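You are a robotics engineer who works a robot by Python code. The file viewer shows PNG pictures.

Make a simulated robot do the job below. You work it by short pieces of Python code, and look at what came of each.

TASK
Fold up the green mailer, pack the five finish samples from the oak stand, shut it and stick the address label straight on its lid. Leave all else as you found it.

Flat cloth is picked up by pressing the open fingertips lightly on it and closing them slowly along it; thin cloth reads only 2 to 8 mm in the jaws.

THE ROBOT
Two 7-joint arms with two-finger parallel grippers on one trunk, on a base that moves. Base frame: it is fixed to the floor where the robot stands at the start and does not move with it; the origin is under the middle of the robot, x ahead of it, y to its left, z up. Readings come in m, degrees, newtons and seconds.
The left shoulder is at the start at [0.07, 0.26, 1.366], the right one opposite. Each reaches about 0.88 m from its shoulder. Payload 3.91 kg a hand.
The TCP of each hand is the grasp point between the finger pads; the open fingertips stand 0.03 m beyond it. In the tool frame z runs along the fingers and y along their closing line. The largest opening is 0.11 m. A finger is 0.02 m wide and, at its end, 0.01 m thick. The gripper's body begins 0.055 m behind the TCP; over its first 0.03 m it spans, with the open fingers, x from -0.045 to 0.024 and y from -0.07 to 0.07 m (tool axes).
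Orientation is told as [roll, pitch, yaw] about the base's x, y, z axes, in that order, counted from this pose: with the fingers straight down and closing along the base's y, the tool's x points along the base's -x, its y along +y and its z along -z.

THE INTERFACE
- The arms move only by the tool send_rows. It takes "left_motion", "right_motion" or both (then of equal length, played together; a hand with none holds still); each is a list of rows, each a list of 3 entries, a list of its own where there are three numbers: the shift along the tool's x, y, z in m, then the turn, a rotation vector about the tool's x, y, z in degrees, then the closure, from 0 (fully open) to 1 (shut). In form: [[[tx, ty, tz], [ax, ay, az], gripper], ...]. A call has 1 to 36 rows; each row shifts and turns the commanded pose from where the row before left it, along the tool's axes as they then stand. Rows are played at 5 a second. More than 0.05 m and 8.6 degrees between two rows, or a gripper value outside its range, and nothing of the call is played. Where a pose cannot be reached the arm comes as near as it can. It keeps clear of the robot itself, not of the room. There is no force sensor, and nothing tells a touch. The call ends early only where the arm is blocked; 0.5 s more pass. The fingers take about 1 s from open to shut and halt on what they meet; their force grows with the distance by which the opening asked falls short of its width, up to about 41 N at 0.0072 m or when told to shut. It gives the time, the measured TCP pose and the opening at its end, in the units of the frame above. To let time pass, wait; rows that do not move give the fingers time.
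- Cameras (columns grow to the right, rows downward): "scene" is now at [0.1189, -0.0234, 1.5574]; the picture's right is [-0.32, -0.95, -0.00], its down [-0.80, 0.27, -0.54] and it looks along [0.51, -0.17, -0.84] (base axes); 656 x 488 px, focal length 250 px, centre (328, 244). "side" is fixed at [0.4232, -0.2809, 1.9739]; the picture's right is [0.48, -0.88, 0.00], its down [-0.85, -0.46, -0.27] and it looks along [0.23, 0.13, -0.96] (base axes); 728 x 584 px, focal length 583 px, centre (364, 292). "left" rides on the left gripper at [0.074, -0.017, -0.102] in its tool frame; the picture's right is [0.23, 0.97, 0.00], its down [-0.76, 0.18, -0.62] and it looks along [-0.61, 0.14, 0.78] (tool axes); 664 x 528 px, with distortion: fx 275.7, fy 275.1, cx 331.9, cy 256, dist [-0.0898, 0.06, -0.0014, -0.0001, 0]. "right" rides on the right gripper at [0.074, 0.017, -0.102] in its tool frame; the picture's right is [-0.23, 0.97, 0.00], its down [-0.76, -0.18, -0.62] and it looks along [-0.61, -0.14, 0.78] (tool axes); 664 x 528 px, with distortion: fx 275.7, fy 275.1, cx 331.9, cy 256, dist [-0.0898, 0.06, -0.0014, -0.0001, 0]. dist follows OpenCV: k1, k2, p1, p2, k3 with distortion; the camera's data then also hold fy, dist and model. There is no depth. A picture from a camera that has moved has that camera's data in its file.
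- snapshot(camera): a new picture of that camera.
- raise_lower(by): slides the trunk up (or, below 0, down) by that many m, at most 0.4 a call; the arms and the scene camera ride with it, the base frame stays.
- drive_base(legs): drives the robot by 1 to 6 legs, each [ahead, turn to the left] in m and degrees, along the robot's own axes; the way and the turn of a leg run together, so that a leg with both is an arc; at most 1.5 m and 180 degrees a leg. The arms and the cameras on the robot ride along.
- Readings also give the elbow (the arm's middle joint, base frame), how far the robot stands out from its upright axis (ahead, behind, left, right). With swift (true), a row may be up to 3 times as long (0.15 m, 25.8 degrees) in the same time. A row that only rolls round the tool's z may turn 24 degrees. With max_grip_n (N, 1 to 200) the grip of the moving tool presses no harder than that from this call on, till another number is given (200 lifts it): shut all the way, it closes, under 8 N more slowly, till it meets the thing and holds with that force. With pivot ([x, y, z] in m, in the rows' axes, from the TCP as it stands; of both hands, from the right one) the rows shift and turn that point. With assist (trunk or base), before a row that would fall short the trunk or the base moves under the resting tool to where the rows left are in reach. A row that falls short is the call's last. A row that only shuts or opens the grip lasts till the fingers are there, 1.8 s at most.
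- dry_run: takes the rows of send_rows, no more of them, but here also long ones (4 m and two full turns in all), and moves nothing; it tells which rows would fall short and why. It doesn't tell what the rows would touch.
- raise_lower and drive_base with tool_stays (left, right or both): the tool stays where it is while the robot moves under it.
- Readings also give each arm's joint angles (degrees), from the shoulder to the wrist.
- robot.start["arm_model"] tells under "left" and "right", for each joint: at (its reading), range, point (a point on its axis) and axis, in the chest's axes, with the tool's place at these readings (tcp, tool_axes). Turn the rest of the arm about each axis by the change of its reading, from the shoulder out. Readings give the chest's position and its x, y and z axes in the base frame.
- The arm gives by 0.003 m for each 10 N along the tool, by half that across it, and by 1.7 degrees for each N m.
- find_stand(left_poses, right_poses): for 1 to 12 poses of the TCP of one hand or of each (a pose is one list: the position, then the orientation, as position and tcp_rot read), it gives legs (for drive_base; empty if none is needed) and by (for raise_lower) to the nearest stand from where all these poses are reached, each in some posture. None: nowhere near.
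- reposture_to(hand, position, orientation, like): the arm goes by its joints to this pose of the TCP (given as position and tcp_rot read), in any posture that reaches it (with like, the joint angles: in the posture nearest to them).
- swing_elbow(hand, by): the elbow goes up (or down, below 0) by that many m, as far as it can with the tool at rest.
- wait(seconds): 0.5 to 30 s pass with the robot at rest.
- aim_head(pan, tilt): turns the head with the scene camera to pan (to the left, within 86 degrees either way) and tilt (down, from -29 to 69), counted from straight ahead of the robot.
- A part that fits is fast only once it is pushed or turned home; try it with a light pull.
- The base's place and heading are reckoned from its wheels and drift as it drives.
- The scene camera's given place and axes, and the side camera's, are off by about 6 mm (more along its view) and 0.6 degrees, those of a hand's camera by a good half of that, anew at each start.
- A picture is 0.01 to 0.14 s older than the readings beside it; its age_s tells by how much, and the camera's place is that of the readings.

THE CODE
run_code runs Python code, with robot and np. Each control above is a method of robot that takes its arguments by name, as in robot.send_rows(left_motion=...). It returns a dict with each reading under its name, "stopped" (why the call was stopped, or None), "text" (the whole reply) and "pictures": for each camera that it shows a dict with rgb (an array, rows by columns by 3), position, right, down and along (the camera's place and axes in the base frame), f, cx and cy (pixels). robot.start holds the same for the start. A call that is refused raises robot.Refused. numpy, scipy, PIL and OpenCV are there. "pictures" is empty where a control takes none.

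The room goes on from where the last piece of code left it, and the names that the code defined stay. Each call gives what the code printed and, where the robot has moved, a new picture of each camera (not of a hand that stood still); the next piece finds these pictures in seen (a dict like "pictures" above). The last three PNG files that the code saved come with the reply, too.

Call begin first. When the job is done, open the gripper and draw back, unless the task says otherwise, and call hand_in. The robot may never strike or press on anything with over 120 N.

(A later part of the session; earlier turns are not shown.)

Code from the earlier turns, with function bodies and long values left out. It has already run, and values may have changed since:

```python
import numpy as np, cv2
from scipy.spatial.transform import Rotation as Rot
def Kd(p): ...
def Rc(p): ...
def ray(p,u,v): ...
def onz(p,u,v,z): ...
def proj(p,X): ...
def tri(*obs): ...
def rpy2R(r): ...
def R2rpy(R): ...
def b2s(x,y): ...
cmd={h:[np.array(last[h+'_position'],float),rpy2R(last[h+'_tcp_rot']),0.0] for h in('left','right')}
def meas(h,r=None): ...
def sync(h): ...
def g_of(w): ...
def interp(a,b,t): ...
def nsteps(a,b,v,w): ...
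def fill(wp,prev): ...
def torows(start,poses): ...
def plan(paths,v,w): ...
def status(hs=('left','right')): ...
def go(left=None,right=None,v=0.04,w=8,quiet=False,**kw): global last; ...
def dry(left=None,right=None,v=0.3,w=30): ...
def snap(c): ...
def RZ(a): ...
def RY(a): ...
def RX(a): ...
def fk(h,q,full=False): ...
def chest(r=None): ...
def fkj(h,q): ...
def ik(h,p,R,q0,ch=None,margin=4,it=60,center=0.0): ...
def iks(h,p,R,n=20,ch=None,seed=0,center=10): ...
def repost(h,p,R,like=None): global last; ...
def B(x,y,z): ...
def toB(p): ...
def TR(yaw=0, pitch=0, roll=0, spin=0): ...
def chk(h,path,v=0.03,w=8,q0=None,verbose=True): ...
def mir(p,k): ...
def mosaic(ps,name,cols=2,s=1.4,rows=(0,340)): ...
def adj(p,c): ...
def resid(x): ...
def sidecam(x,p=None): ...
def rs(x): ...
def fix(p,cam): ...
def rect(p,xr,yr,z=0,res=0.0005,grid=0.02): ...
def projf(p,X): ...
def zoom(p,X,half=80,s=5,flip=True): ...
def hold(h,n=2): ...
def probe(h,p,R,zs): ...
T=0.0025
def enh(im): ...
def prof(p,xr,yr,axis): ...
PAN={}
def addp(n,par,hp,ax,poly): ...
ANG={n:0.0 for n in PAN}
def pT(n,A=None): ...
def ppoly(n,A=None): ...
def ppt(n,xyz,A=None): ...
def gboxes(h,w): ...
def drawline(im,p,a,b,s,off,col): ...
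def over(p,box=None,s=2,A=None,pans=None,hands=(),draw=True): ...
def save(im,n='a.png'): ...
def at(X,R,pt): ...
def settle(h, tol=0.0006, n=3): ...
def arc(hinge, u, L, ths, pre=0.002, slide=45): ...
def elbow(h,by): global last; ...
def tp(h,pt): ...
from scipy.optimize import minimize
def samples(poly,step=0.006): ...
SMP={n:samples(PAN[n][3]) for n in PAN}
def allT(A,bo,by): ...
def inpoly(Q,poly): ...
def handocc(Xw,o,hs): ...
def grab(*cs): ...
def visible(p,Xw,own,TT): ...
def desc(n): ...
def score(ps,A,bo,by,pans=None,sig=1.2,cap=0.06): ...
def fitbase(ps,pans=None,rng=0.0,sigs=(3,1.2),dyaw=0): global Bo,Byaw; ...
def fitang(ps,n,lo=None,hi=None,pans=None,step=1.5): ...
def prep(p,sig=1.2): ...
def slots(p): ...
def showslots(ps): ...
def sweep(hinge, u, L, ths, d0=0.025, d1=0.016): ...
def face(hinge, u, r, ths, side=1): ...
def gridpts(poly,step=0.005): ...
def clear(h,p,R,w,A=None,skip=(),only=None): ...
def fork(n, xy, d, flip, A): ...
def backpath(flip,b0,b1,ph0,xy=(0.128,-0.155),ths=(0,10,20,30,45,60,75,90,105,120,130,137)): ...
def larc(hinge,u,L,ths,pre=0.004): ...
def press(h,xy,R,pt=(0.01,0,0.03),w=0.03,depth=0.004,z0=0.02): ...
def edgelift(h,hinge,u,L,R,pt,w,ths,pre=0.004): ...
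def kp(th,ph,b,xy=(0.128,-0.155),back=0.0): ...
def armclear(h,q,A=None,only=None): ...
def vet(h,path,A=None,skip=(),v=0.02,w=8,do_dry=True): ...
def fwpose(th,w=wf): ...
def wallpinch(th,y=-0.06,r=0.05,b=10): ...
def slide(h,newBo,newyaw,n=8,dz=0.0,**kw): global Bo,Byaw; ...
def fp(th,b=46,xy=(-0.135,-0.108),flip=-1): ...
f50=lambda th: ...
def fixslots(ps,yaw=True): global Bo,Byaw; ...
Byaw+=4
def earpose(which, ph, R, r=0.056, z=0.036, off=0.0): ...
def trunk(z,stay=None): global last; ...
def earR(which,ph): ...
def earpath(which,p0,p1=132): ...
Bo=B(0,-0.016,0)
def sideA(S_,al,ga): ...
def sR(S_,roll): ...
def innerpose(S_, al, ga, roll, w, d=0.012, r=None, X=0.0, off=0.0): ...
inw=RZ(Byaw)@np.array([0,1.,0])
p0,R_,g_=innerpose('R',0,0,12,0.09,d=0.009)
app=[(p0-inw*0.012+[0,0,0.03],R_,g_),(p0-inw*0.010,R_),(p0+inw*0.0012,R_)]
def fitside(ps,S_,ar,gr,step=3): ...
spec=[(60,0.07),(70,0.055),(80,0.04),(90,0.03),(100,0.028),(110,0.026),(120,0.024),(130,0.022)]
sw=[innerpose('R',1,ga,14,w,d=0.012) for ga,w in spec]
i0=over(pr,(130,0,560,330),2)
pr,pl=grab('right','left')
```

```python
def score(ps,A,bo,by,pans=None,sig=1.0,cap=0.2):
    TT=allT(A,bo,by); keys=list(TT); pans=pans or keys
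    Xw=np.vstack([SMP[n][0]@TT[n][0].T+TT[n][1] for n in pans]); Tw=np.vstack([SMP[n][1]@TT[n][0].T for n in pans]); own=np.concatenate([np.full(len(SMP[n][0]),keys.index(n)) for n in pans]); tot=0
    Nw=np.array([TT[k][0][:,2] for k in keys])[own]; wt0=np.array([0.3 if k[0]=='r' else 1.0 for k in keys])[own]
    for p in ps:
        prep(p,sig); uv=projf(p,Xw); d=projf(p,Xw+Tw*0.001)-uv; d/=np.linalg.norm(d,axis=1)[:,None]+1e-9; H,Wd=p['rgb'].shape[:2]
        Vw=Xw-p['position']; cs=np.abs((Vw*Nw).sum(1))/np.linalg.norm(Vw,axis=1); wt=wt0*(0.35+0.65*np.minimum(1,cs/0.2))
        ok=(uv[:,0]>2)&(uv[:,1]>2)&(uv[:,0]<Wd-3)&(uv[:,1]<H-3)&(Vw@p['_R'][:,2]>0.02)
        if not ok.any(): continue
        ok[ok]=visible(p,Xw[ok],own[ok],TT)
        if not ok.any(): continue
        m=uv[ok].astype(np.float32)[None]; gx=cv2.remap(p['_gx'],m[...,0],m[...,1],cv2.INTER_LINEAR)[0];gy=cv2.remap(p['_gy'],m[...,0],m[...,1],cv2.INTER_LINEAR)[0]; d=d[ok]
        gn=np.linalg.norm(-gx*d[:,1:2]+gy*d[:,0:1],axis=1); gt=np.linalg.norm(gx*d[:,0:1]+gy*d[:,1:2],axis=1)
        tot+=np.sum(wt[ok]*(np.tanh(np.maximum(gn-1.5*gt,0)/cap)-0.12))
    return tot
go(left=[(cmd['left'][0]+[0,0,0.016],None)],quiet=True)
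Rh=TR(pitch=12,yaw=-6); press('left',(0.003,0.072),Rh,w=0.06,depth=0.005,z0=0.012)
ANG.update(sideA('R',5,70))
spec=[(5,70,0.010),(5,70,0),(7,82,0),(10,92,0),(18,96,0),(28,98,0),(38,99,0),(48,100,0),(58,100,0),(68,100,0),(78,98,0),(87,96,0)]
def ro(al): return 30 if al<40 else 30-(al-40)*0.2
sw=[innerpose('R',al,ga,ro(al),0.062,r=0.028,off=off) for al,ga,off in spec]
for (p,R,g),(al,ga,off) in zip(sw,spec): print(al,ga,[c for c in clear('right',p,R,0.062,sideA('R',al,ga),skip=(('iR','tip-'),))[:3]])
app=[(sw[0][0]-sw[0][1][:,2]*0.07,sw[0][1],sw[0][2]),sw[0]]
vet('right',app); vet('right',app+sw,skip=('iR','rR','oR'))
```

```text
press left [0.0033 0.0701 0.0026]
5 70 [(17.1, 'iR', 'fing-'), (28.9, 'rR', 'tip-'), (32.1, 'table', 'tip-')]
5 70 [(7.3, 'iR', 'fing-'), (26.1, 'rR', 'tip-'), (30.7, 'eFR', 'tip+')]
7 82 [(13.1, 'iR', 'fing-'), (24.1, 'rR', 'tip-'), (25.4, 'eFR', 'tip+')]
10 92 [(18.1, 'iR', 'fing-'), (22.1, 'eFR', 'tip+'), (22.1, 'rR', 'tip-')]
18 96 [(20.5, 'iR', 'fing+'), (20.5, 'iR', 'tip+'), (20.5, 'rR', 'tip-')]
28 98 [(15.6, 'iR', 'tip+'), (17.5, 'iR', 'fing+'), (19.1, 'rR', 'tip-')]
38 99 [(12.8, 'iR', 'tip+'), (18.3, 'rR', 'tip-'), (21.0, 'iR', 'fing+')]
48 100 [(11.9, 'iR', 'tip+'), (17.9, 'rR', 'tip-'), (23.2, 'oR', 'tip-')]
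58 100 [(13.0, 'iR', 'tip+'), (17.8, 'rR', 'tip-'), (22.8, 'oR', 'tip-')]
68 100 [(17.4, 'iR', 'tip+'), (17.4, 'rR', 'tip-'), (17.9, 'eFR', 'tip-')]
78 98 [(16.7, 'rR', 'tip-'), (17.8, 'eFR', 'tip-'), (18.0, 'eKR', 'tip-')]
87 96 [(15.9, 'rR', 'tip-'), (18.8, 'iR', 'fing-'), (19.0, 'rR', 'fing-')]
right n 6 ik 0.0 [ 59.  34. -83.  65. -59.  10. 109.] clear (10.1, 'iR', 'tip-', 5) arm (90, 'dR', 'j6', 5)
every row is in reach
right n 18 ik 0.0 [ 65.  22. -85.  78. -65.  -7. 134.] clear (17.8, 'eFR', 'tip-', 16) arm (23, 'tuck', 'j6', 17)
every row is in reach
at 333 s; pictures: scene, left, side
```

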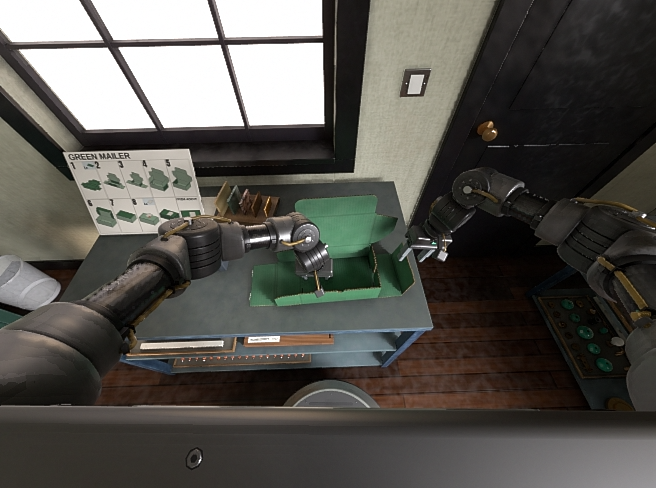

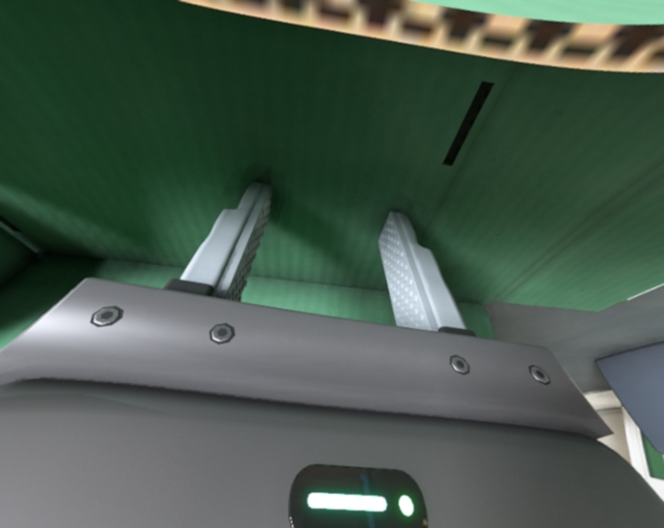

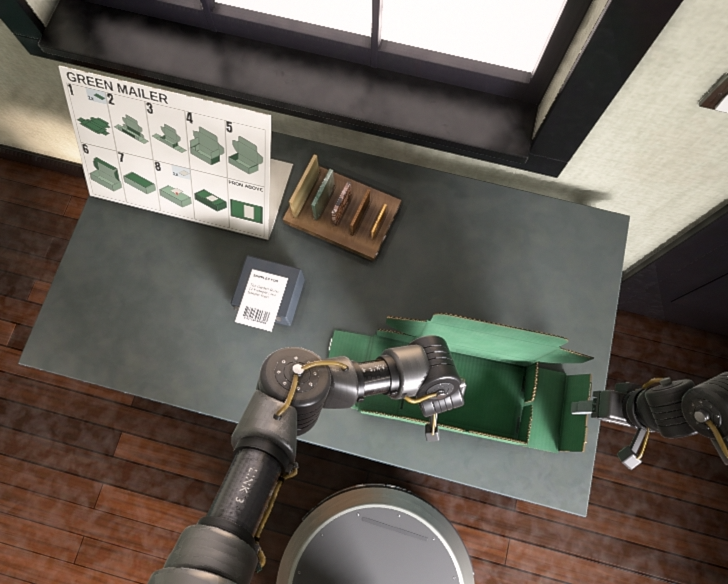

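```python
go(right=app,v=0.02,quiet=True); go(right=sw[1:7],v=0.008)
pr,ps=grab('right','side'); fitside([pr,ps],'R',(10,55),(70,120)); save(over(pr,(130,0,600,330),3)); save(over(ps,(430,280,650,480),4),'c.png')
```

```text
right p [ 0.6945 -0.5582  0.8776] rpy [29.7  0.2 16.4] w 0.0619 err mm [ 0.3 -0.9 -0.9] deg 0.4 q [58.2, 32.0, -74.9, 74.8, -65.0, 1.3, 118.1]
side R alpha,gamma [ 12.4 111.3] score 82.0
at 338 s; pictures: scene, right, side, a.png, c.png
```

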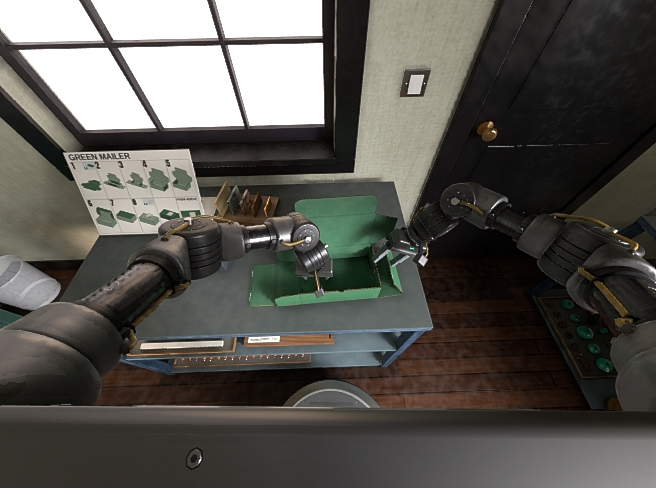

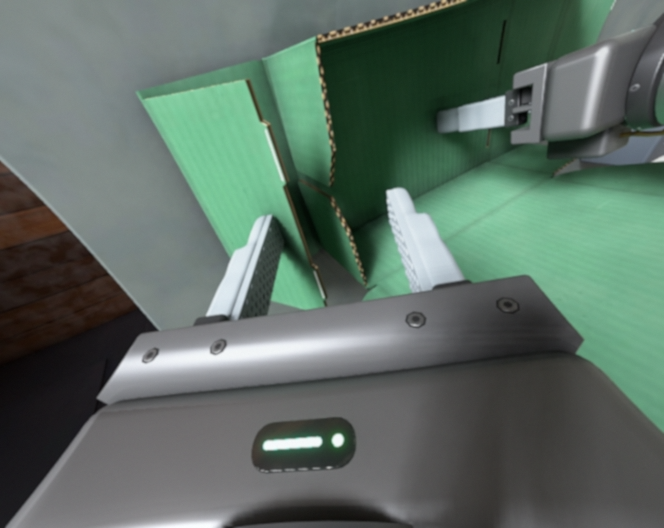

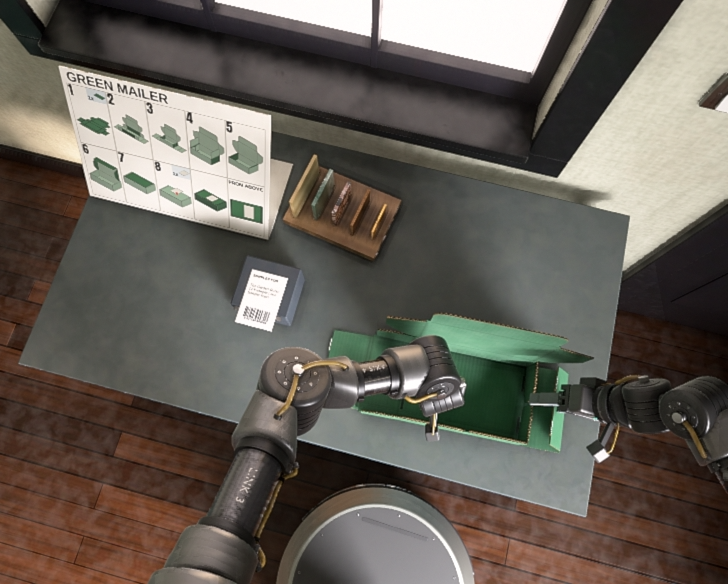

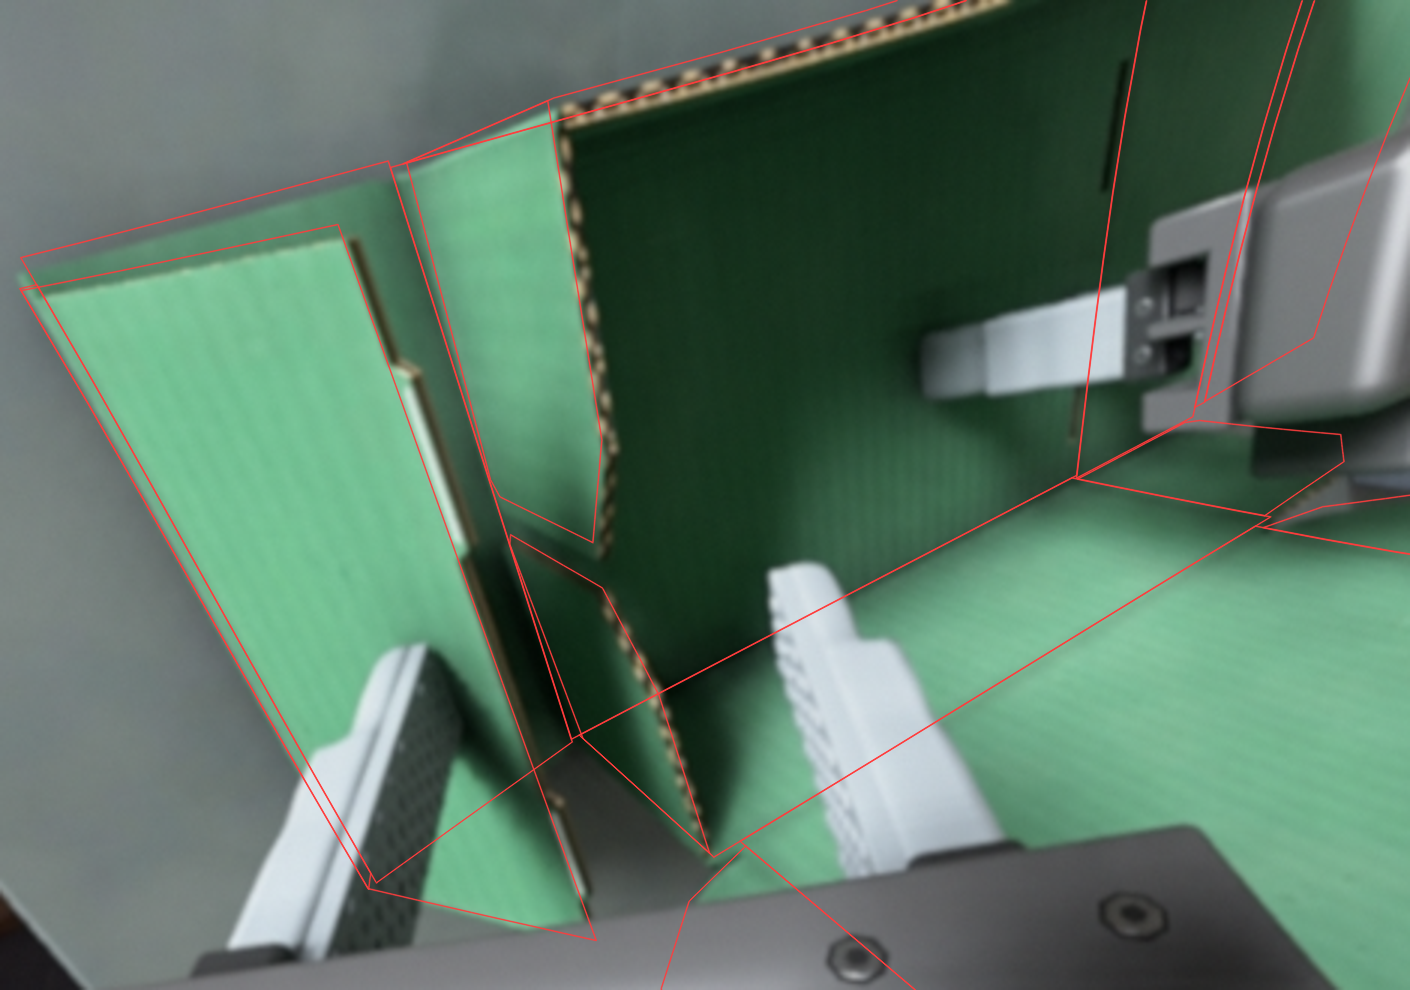

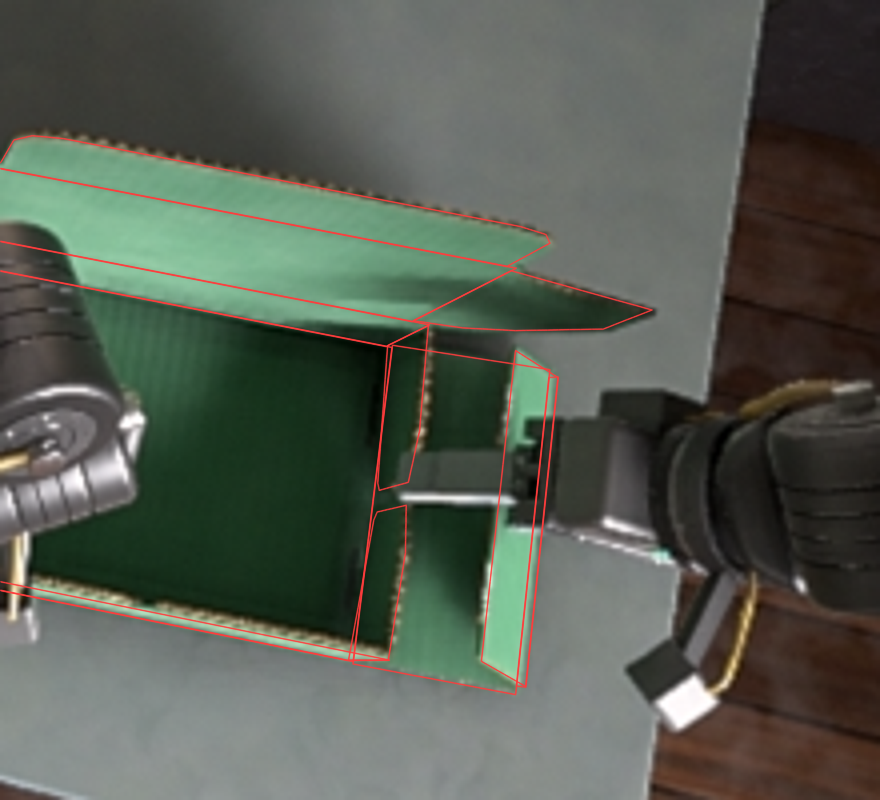

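```python
go(right=[innerpose('R',6,ga,22,0.05,r=0.06) for ga in(108,96,84,72)]+[innerpose('R',6,70,18,0.04,r=0.058,off=0.018)],v=0.012,quiet=True)
pr,ps,pl=grab('right','side','left'); showslots([pl]); fitbase([pr],pans=['base','F','eFR','eKR','K'],sigs=(1.5,1)); al,ga=fitside([pr,ps],'R',(0,18),(55,95)); save(over(pr,(130,0,600,330),3))
def ipinch(S_,al,ga,r=0.036):
    g=1 if S_=='L' else -1
    return fork('i'+S_,(0,g*(0.2121+r)),(0,-g),1 if S_=='R' else -1,sideA(S_,al,ga))
p,R=ipinch('R',al,ga); print(np.degrees(Rot.from_matrix(R.T@cmd['right'][1]).magnitude()))
lift=[(al+(52-al)*t,ga+(42-ga)*t) for t in np.linspace(0,1,7)]
vet('right',[ipinch('R',*x) for x in lift],skip=('iR','rR','oR'))
```

```text
left [([-43.0, 120.0], [2.5, 0.0], 0.22)]
base moved mm [ 1.6 -0.3] deg -0.43 -> [ 0.6515 -0.4061  0.7603] 15.92
side R alpha,gamma [ 2.7 78.5] score 108.6
9.204028870141283
right n 8 ik 0.0 [ 75.  20. -98.  79. -77. -14. 144.] clear (33.9, 'dR', 'block', 6) arm (34, 'tuck', 'j6', 7)
every row is in reach
at 341 s; pictures: scene, right, side, a.png
```

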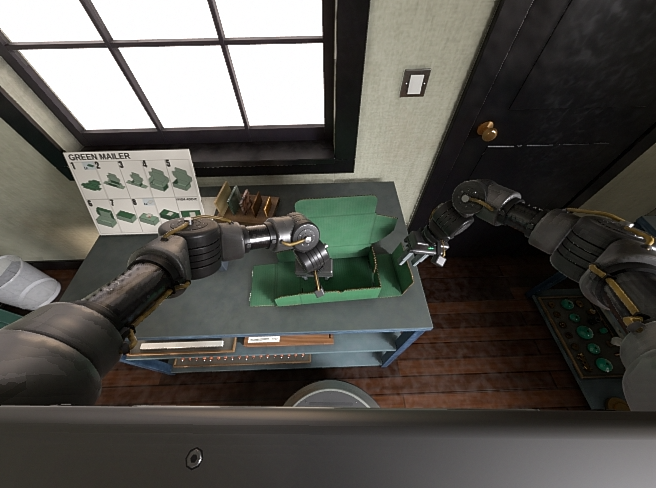

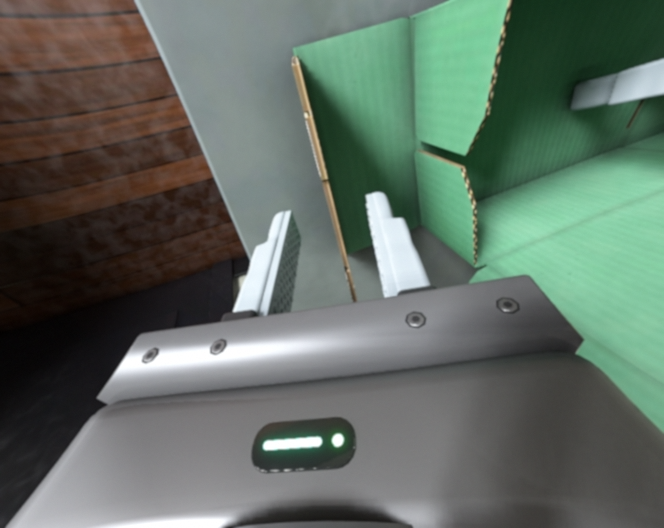

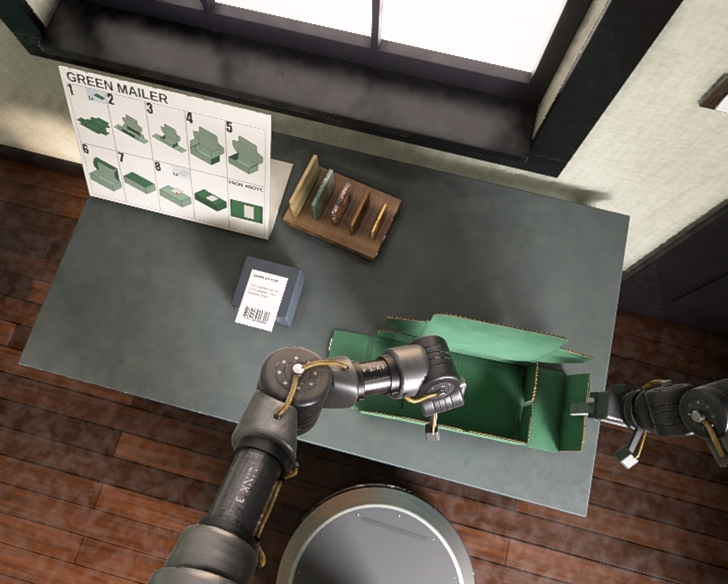

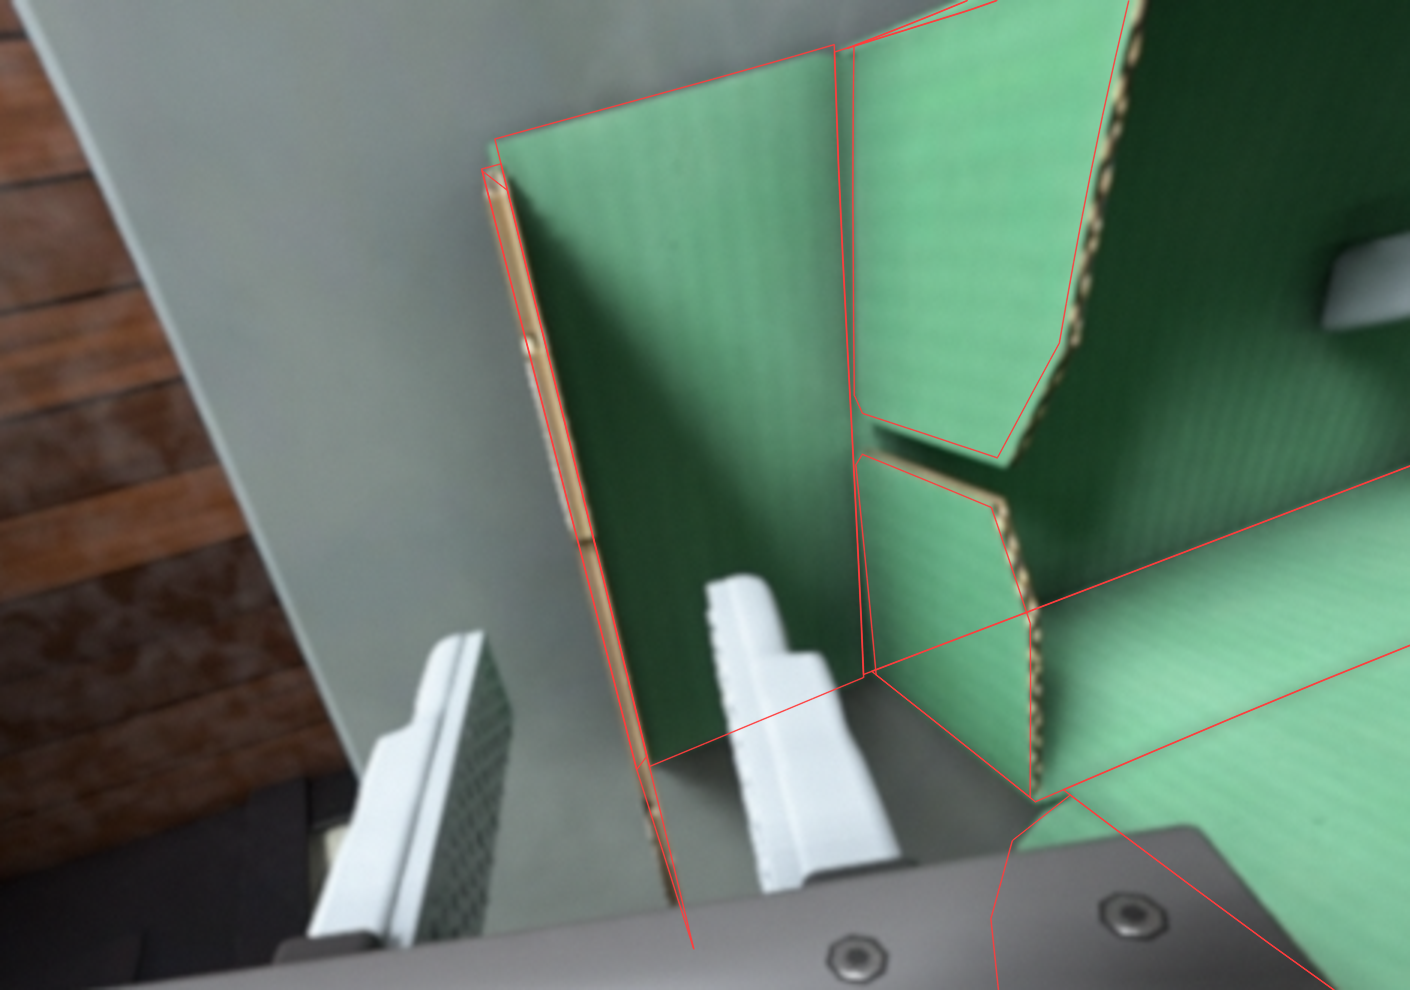

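```python
import inspect
status()
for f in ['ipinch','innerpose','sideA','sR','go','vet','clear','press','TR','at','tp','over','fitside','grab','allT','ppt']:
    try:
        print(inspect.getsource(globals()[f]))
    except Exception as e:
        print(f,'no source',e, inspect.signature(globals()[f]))
print(ANG, al, ga)
print(PAN)
```

```text
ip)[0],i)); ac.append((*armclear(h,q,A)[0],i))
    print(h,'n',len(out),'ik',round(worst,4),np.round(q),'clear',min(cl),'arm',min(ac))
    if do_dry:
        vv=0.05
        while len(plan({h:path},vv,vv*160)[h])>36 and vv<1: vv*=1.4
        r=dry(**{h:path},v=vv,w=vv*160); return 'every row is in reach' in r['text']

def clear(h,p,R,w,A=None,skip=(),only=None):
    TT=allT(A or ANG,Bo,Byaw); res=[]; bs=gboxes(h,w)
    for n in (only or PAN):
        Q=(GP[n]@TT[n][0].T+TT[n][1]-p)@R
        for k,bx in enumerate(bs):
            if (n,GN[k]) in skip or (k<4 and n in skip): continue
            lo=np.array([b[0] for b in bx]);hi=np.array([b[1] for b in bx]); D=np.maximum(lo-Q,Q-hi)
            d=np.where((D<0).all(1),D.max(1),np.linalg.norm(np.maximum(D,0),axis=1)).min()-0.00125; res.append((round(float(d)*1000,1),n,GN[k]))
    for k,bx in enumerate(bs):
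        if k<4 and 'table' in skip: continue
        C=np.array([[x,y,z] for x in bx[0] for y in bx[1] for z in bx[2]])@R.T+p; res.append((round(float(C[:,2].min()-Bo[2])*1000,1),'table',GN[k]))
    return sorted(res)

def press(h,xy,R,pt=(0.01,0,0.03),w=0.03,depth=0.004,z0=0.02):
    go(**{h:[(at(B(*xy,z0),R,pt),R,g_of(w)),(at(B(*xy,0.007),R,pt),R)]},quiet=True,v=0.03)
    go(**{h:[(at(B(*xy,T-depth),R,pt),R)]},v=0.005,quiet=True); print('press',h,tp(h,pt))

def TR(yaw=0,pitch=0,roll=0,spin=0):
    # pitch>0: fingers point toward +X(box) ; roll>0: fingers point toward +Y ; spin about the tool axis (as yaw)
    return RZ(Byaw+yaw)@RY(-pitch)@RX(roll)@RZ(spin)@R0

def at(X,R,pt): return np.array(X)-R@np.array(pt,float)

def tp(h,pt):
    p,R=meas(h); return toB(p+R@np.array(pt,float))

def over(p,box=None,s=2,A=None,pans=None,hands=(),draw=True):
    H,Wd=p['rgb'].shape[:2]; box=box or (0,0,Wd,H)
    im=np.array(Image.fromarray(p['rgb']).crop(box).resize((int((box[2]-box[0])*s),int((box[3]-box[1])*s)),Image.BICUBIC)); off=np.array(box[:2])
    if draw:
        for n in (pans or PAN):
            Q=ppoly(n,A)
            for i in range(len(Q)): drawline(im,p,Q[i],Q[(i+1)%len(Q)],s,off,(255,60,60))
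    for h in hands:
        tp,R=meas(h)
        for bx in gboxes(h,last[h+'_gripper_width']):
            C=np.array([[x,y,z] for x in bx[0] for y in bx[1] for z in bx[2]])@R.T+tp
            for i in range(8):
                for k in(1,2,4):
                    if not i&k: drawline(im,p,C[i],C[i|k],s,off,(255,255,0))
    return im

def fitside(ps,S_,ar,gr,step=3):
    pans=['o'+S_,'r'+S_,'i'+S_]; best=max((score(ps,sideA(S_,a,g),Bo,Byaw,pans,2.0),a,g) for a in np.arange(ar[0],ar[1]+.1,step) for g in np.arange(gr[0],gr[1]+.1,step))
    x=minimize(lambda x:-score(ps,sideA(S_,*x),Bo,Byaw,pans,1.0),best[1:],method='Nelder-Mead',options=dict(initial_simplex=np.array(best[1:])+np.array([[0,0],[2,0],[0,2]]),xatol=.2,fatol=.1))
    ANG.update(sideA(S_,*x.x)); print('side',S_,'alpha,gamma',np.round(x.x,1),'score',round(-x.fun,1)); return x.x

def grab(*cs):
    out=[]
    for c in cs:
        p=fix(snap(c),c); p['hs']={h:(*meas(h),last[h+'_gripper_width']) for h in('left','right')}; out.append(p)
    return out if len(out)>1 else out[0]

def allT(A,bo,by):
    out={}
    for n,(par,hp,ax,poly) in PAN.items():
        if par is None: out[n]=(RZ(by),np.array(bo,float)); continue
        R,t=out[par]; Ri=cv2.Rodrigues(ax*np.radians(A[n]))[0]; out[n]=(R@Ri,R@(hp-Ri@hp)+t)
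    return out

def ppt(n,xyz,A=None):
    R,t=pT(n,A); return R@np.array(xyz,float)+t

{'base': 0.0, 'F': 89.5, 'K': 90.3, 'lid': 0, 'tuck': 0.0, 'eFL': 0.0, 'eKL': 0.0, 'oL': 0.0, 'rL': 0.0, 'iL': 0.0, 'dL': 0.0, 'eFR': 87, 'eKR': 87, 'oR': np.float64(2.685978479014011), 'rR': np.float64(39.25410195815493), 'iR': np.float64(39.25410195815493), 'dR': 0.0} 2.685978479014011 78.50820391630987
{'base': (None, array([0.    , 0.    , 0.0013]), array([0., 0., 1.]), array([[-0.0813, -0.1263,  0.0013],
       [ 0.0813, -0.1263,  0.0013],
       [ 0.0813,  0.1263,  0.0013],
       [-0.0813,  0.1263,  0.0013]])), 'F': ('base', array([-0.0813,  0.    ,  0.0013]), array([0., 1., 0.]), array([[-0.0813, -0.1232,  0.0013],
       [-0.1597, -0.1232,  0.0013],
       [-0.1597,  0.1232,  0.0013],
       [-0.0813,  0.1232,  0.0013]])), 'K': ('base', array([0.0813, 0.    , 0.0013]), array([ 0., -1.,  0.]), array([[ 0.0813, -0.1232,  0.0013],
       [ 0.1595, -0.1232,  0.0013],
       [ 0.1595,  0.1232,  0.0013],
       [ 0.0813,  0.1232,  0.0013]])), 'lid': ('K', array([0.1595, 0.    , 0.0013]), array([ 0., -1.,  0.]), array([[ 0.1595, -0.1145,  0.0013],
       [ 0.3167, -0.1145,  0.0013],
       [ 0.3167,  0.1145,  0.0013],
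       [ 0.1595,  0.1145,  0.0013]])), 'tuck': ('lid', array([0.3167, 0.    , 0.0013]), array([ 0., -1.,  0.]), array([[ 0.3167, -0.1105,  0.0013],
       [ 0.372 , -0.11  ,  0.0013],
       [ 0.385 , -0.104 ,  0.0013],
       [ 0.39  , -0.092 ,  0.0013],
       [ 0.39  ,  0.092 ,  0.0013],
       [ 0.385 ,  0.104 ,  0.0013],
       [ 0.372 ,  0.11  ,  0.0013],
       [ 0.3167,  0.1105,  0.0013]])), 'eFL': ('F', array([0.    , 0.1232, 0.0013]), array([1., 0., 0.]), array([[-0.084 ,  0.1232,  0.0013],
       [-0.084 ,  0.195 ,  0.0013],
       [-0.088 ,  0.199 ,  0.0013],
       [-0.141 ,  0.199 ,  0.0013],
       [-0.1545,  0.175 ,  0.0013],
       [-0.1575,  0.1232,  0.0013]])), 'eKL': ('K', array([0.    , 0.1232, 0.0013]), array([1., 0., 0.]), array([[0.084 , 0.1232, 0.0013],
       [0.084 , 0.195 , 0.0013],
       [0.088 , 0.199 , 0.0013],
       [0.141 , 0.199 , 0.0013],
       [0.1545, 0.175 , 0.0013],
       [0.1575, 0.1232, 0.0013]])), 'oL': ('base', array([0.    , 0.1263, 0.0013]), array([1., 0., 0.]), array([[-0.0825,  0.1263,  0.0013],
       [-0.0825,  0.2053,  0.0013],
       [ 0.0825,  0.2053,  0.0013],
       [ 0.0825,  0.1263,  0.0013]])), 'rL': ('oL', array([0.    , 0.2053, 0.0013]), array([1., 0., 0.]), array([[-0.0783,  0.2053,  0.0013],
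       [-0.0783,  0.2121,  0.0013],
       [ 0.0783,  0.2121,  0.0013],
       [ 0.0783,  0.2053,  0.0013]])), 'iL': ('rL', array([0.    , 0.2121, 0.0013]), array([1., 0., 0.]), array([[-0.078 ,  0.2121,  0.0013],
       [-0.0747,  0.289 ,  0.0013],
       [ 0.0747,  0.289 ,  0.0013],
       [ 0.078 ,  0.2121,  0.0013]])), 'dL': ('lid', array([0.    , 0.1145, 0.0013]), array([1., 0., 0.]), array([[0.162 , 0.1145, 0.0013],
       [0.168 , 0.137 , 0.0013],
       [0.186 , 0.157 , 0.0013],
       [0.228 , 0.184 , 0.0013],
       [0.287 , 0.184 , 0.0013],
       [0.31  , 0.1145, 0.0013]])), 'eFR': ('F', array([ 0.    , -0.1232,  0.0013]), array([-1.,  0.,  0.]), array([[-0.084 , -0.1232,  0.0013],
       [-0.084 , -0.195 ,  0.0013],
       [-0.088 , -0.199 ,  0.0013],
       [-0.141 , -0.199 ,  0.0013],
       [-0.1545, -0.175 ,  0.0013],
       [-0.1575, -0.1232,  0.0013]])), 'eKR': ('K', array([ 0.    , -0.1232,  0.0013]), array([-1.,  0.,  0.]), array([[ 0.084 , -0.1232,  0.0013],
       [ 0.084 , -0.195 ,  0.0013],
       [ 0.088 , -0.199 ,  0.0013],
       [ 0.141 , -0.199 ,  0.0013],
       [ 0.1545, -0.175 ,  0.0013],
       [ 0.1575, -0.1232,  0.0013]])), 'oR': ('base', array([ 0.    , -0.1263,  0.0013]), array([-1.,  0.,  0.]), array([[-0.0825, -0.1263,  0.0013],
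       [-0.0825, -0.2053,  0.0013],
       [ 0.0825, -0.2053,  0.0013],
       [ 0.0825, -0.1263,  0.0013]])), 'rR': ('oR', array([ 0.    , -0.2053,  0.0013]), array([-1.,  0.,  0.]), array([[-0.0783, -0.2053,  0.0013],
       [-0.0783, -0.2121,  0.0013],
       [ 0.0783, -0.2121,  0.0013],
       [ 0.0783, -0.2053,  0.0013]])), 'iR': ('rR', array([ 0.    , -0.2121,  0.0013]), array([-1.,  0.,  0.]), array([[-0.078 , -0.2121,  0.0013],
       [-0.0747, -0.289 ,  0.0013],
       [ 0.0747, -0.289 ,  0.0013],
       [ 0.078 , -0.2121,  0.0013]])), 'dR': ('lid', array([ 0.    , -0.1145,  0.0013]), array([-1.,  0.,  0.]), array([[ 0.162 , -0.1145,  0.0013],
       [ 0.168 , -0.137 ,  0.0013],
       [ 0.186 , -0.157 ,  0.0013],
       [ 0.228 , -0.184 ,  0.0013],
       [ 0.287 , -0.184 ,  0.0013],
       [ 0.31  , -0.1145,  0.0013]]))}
at 341 s; pictures: none, as the robot has not moved
```

```python
status()
```

```text
left p [ 0.6368 -0.3375  0.7943] rpy [  0.  -12.1  10. ] w 0.0597 err mm [ 0.8 -1.8  5.1] deg 0.4 q [59.6, 5.6, -96.2, 67.7, -61.6, -34.4, 144.9]
right p [ 0.7145 -0.6296  0.8619] rpy [18.   0.6 16.5] w 0.0396 err mm [-0.9  0.2  1.3] deg 0.6 q [60.6, 34.3, -78.5, 71.3, -68.8, -4.2, 114.7]
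at 341 s; pictures: none, as the robot has not moved
```

```python
ps=grab('left','right','side')
save(over(ps[2],(290,280,728,520),2.4),'a.png')
save(over(ps[1],None,1.5),'b.png')
save(over(ps[0],None,1.5),'c.png')
```

```text
at 341 s; pictures: a.png, b.png, c.png
```

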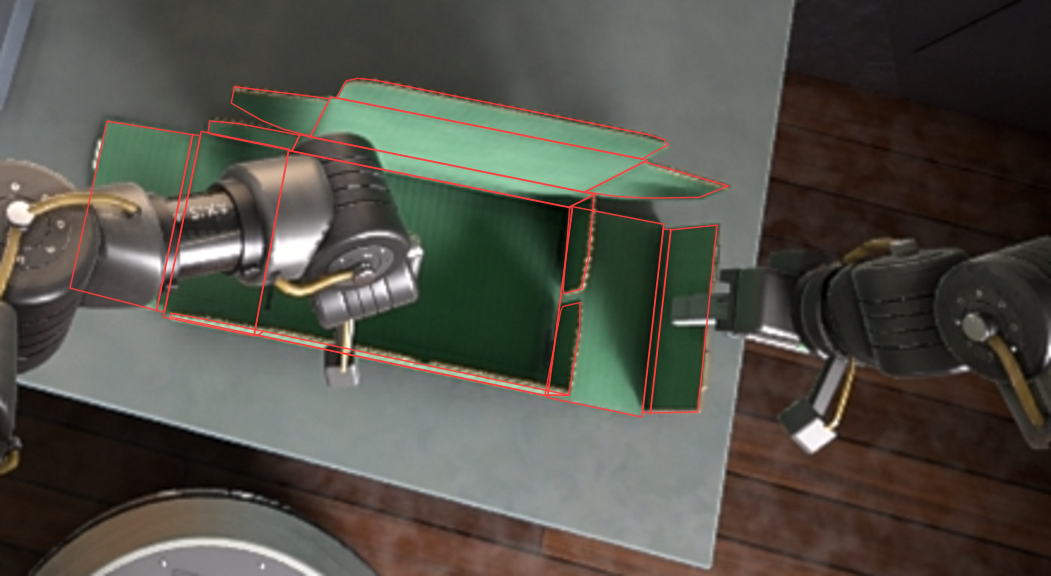

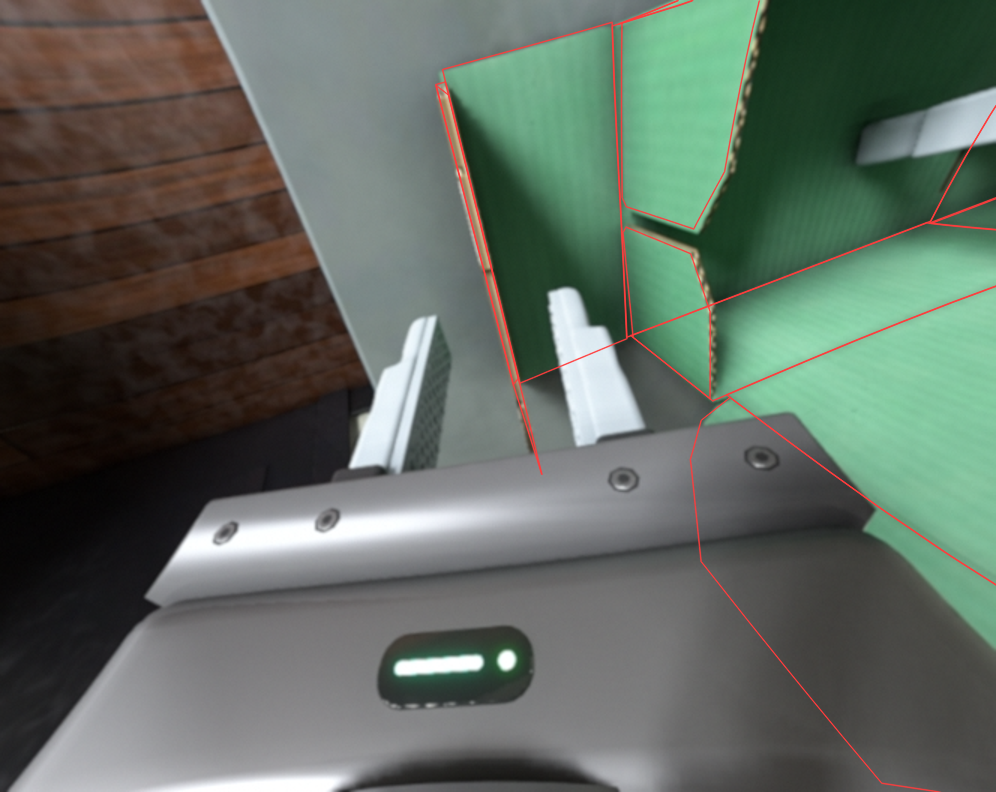

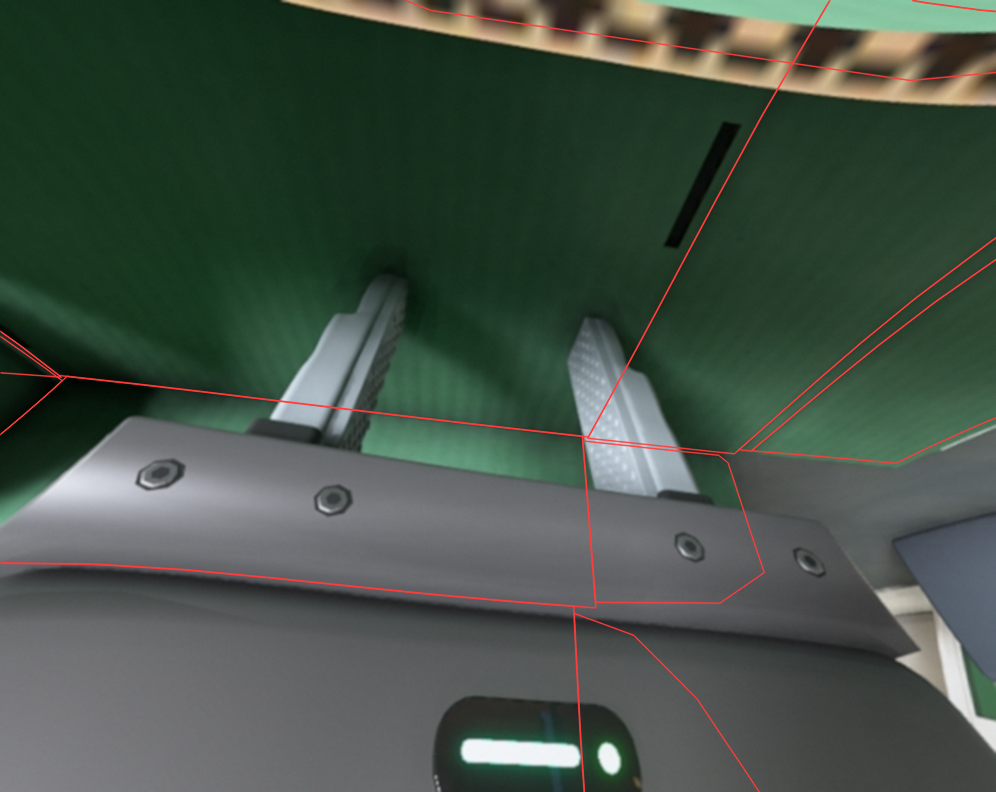

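```python
p,R=ipinch('R',al,ga)
go(right=[(p,R,g_of(0.03))],v=0.02,quiet=True)
go(right=[(None,None,1.0)])
lift=[(al+(52-al)*t, ga+(42-ga)*t) for t in np.arange(1,9)/8]
go(right=[ipinch('R',*x) for x in lift],v=0.02)
ANG.update(sideA('R',52,42))
ps=grab('left','right','side')
save(over(ps[2],(290,280,728,520),2.4),'a.png')
save(over(ps[1],None,1.5),'b.png')
save(over(ps[0],None,1.5),'c.png')
```

```text
right p [ 0.7107 -0.6176  0.8357] rpy [ 8.6  0.2 16.1] w 0.0022 err mm [-1.2  0.5  0.7] deg 0.3 q [60.6, 29.2, -82.1, 70.0, -69.7, -13.7, 119.1]
right p [ 0.6997 -0.5734  0.8959] rpy [-4.5  0.3 16. ] w 0.0022 err mm [ 0.9 -1.5 -0.2] deg 0.6 q [73.9, 20.1, -96.7, 78.7, -78.9, -14.9, 143.3]
at 345 s; pictures: scene, right, side, a.png, b.png, c.png
```

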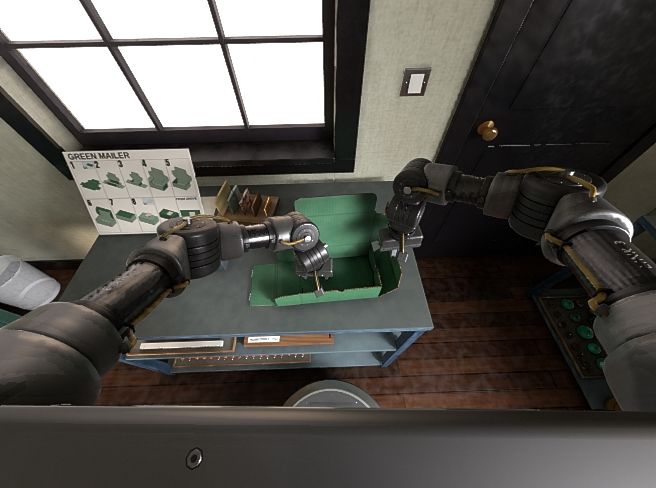

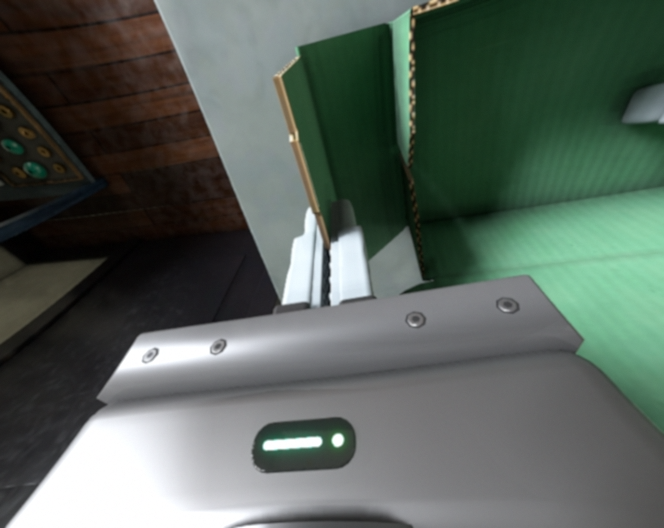

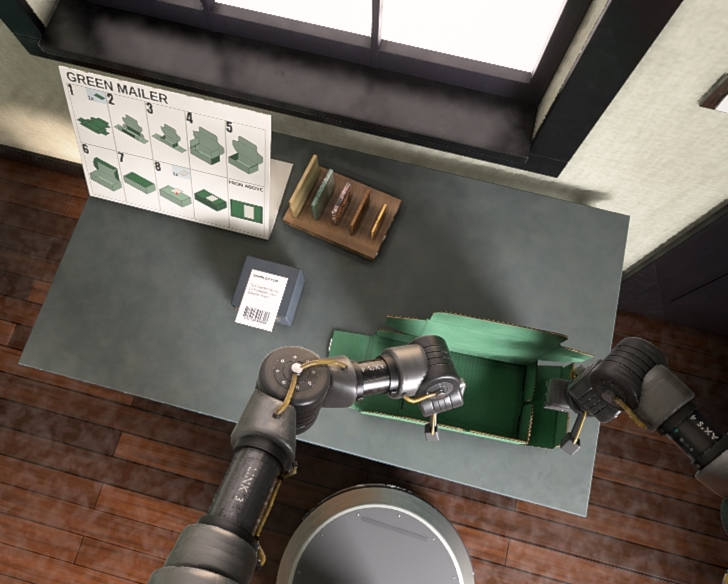

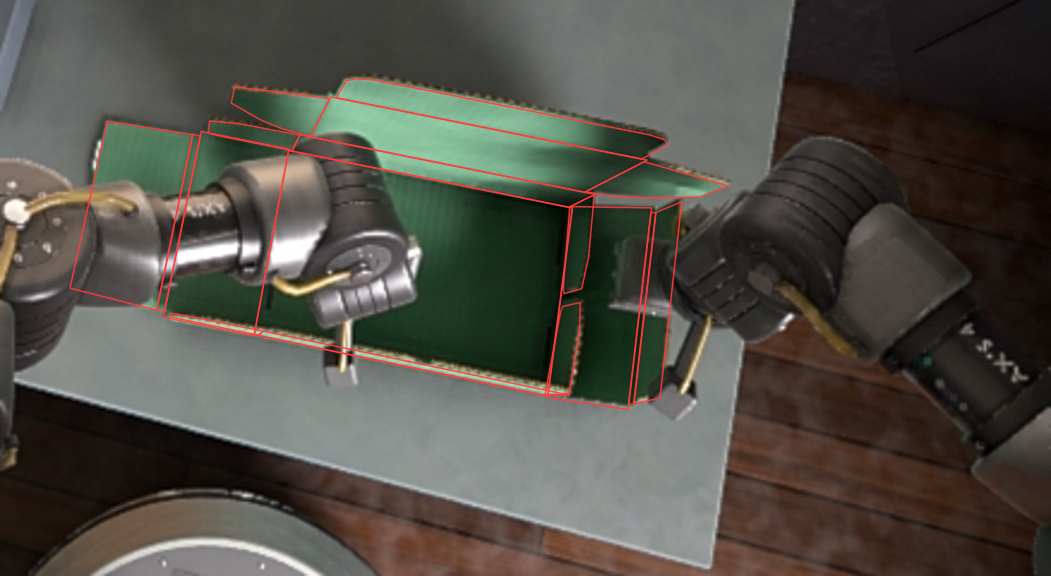

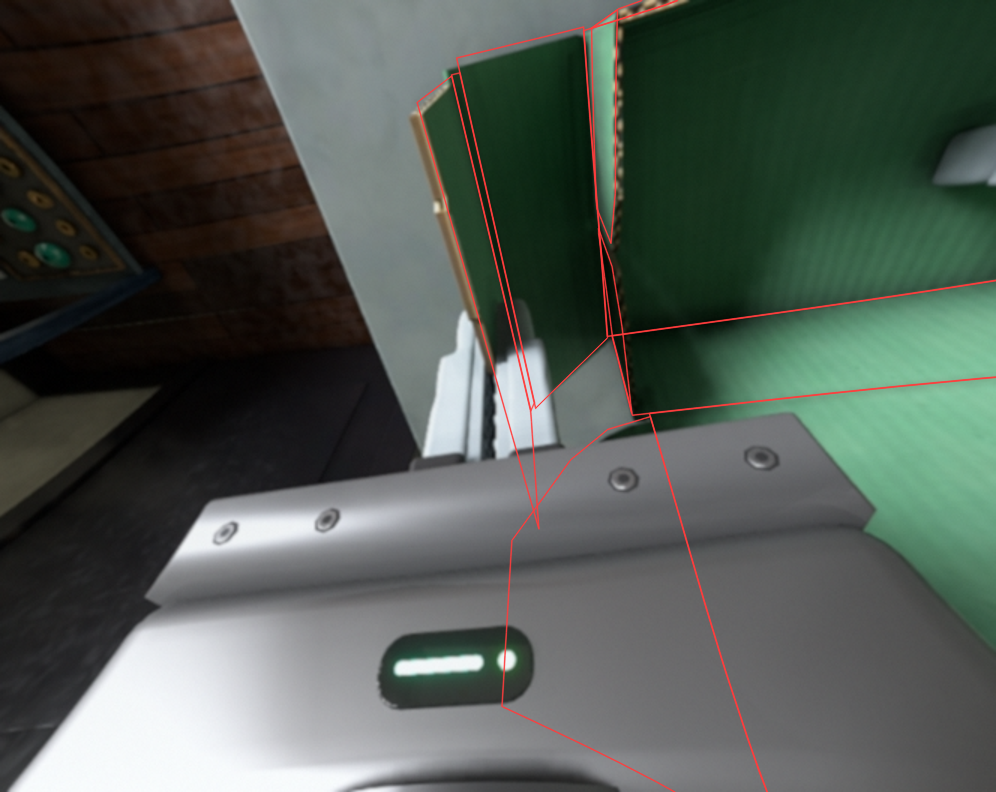

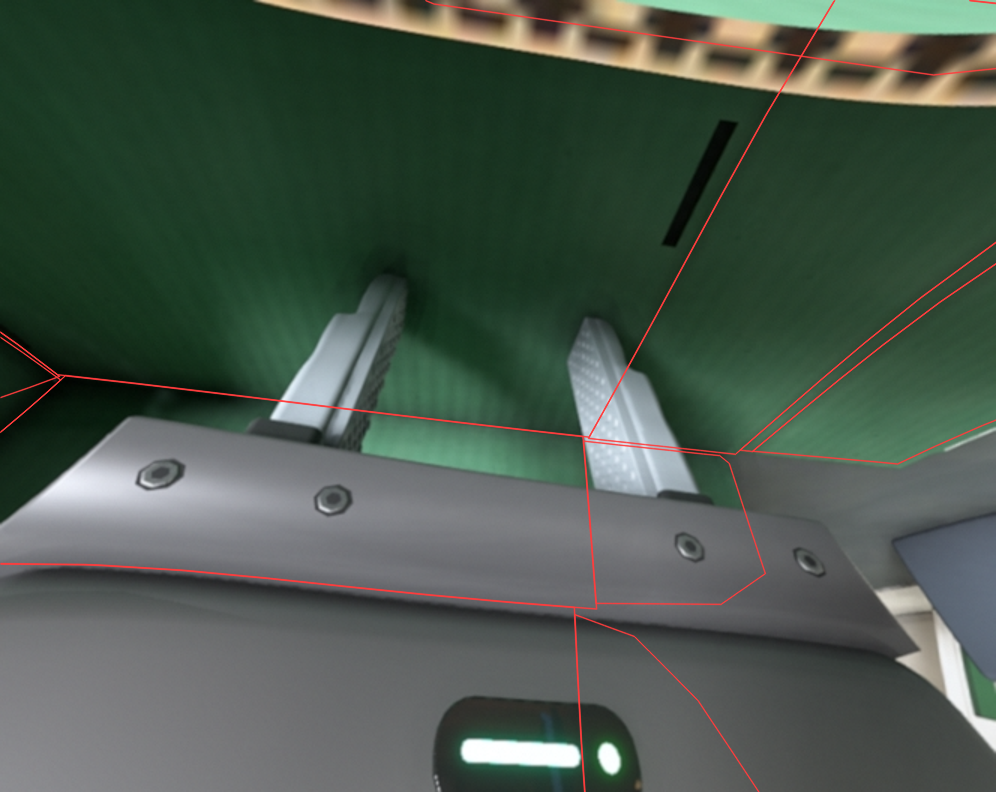

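```python
path=[ipinch('R',*x) for x in [(57,39),(62,36),(66,34)]]
print(vet('right',path,A=sideA('R',66,34),skip=('iR','rR','oR')))
go(right=path,v=0.02)
# come back to near the expected rest before letting go
back=[ipinch('R',*x) for x in [(58,42),(50,50),(43,58)]]
print(vet('right',back,A=sideA('R',43,58),skip=('iR','rR','oR')))
go(right=back,v=0.02)
go(right=[(None,None,g_of(0.05))])
ANG.update(sideA('R',40,62))
ps=grab('left','right','side')
al,ga=fitside(ps,'R',(28,52),(50,80))
save(over(ps[2],(290,280,728,520),2.4),'a.png')
save(over(ps[1],(100,0,600,330),2),'b.png')
```

```text
right n 3 ik 0.0 [  79.   13. -106.   78.  -79.  -11.  152.] clear (33.8, 'lid', 'block', 2) arm (20, 'tuck', 'j6', 2)
every row is in reach
True
right p [ 0.6931 -0.5484  0.9053] rpy [-10.7   0.3  16.1] w 0.0022 err mm [ 1.1 -0.1 -0.2] deg 0.8 q [77.7, 12.8, -103.8, 77.0, -80.7, -13.2, 150.5]
right n 3 ik 0.0 [  78.   15. -109.   77.  -76.  -12.  149.] clear (33.9, 'dR', 'block', 0) arm (20, 'tuck', 'j6', 0)
every row is in reach
True
right p [ 0.7002 -0.5739  0.8849] rpy [-11.2   0.3  16. ] w 0.0022 err mm [ 1.1 -0.8 -1.8] deg 0.4 q [77.8, 14.5, -109.0, 76.3, -75.5, -12.1, 148.4]
right p [ 0.7011 -0.5739  0.8846] rpy [-11.3   0.2  16.1] w 0.0499 err mm [ 2.  -0.8 -2.1] deg 0.4 q [77.8, 14.6, -109.0, 76.2, -75.6, -12.1, 148.4]
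side R alpha,gamma [36.  59.7] score 55.0
at 348 s; pictures: scene, right, side, a.png, b.png
```

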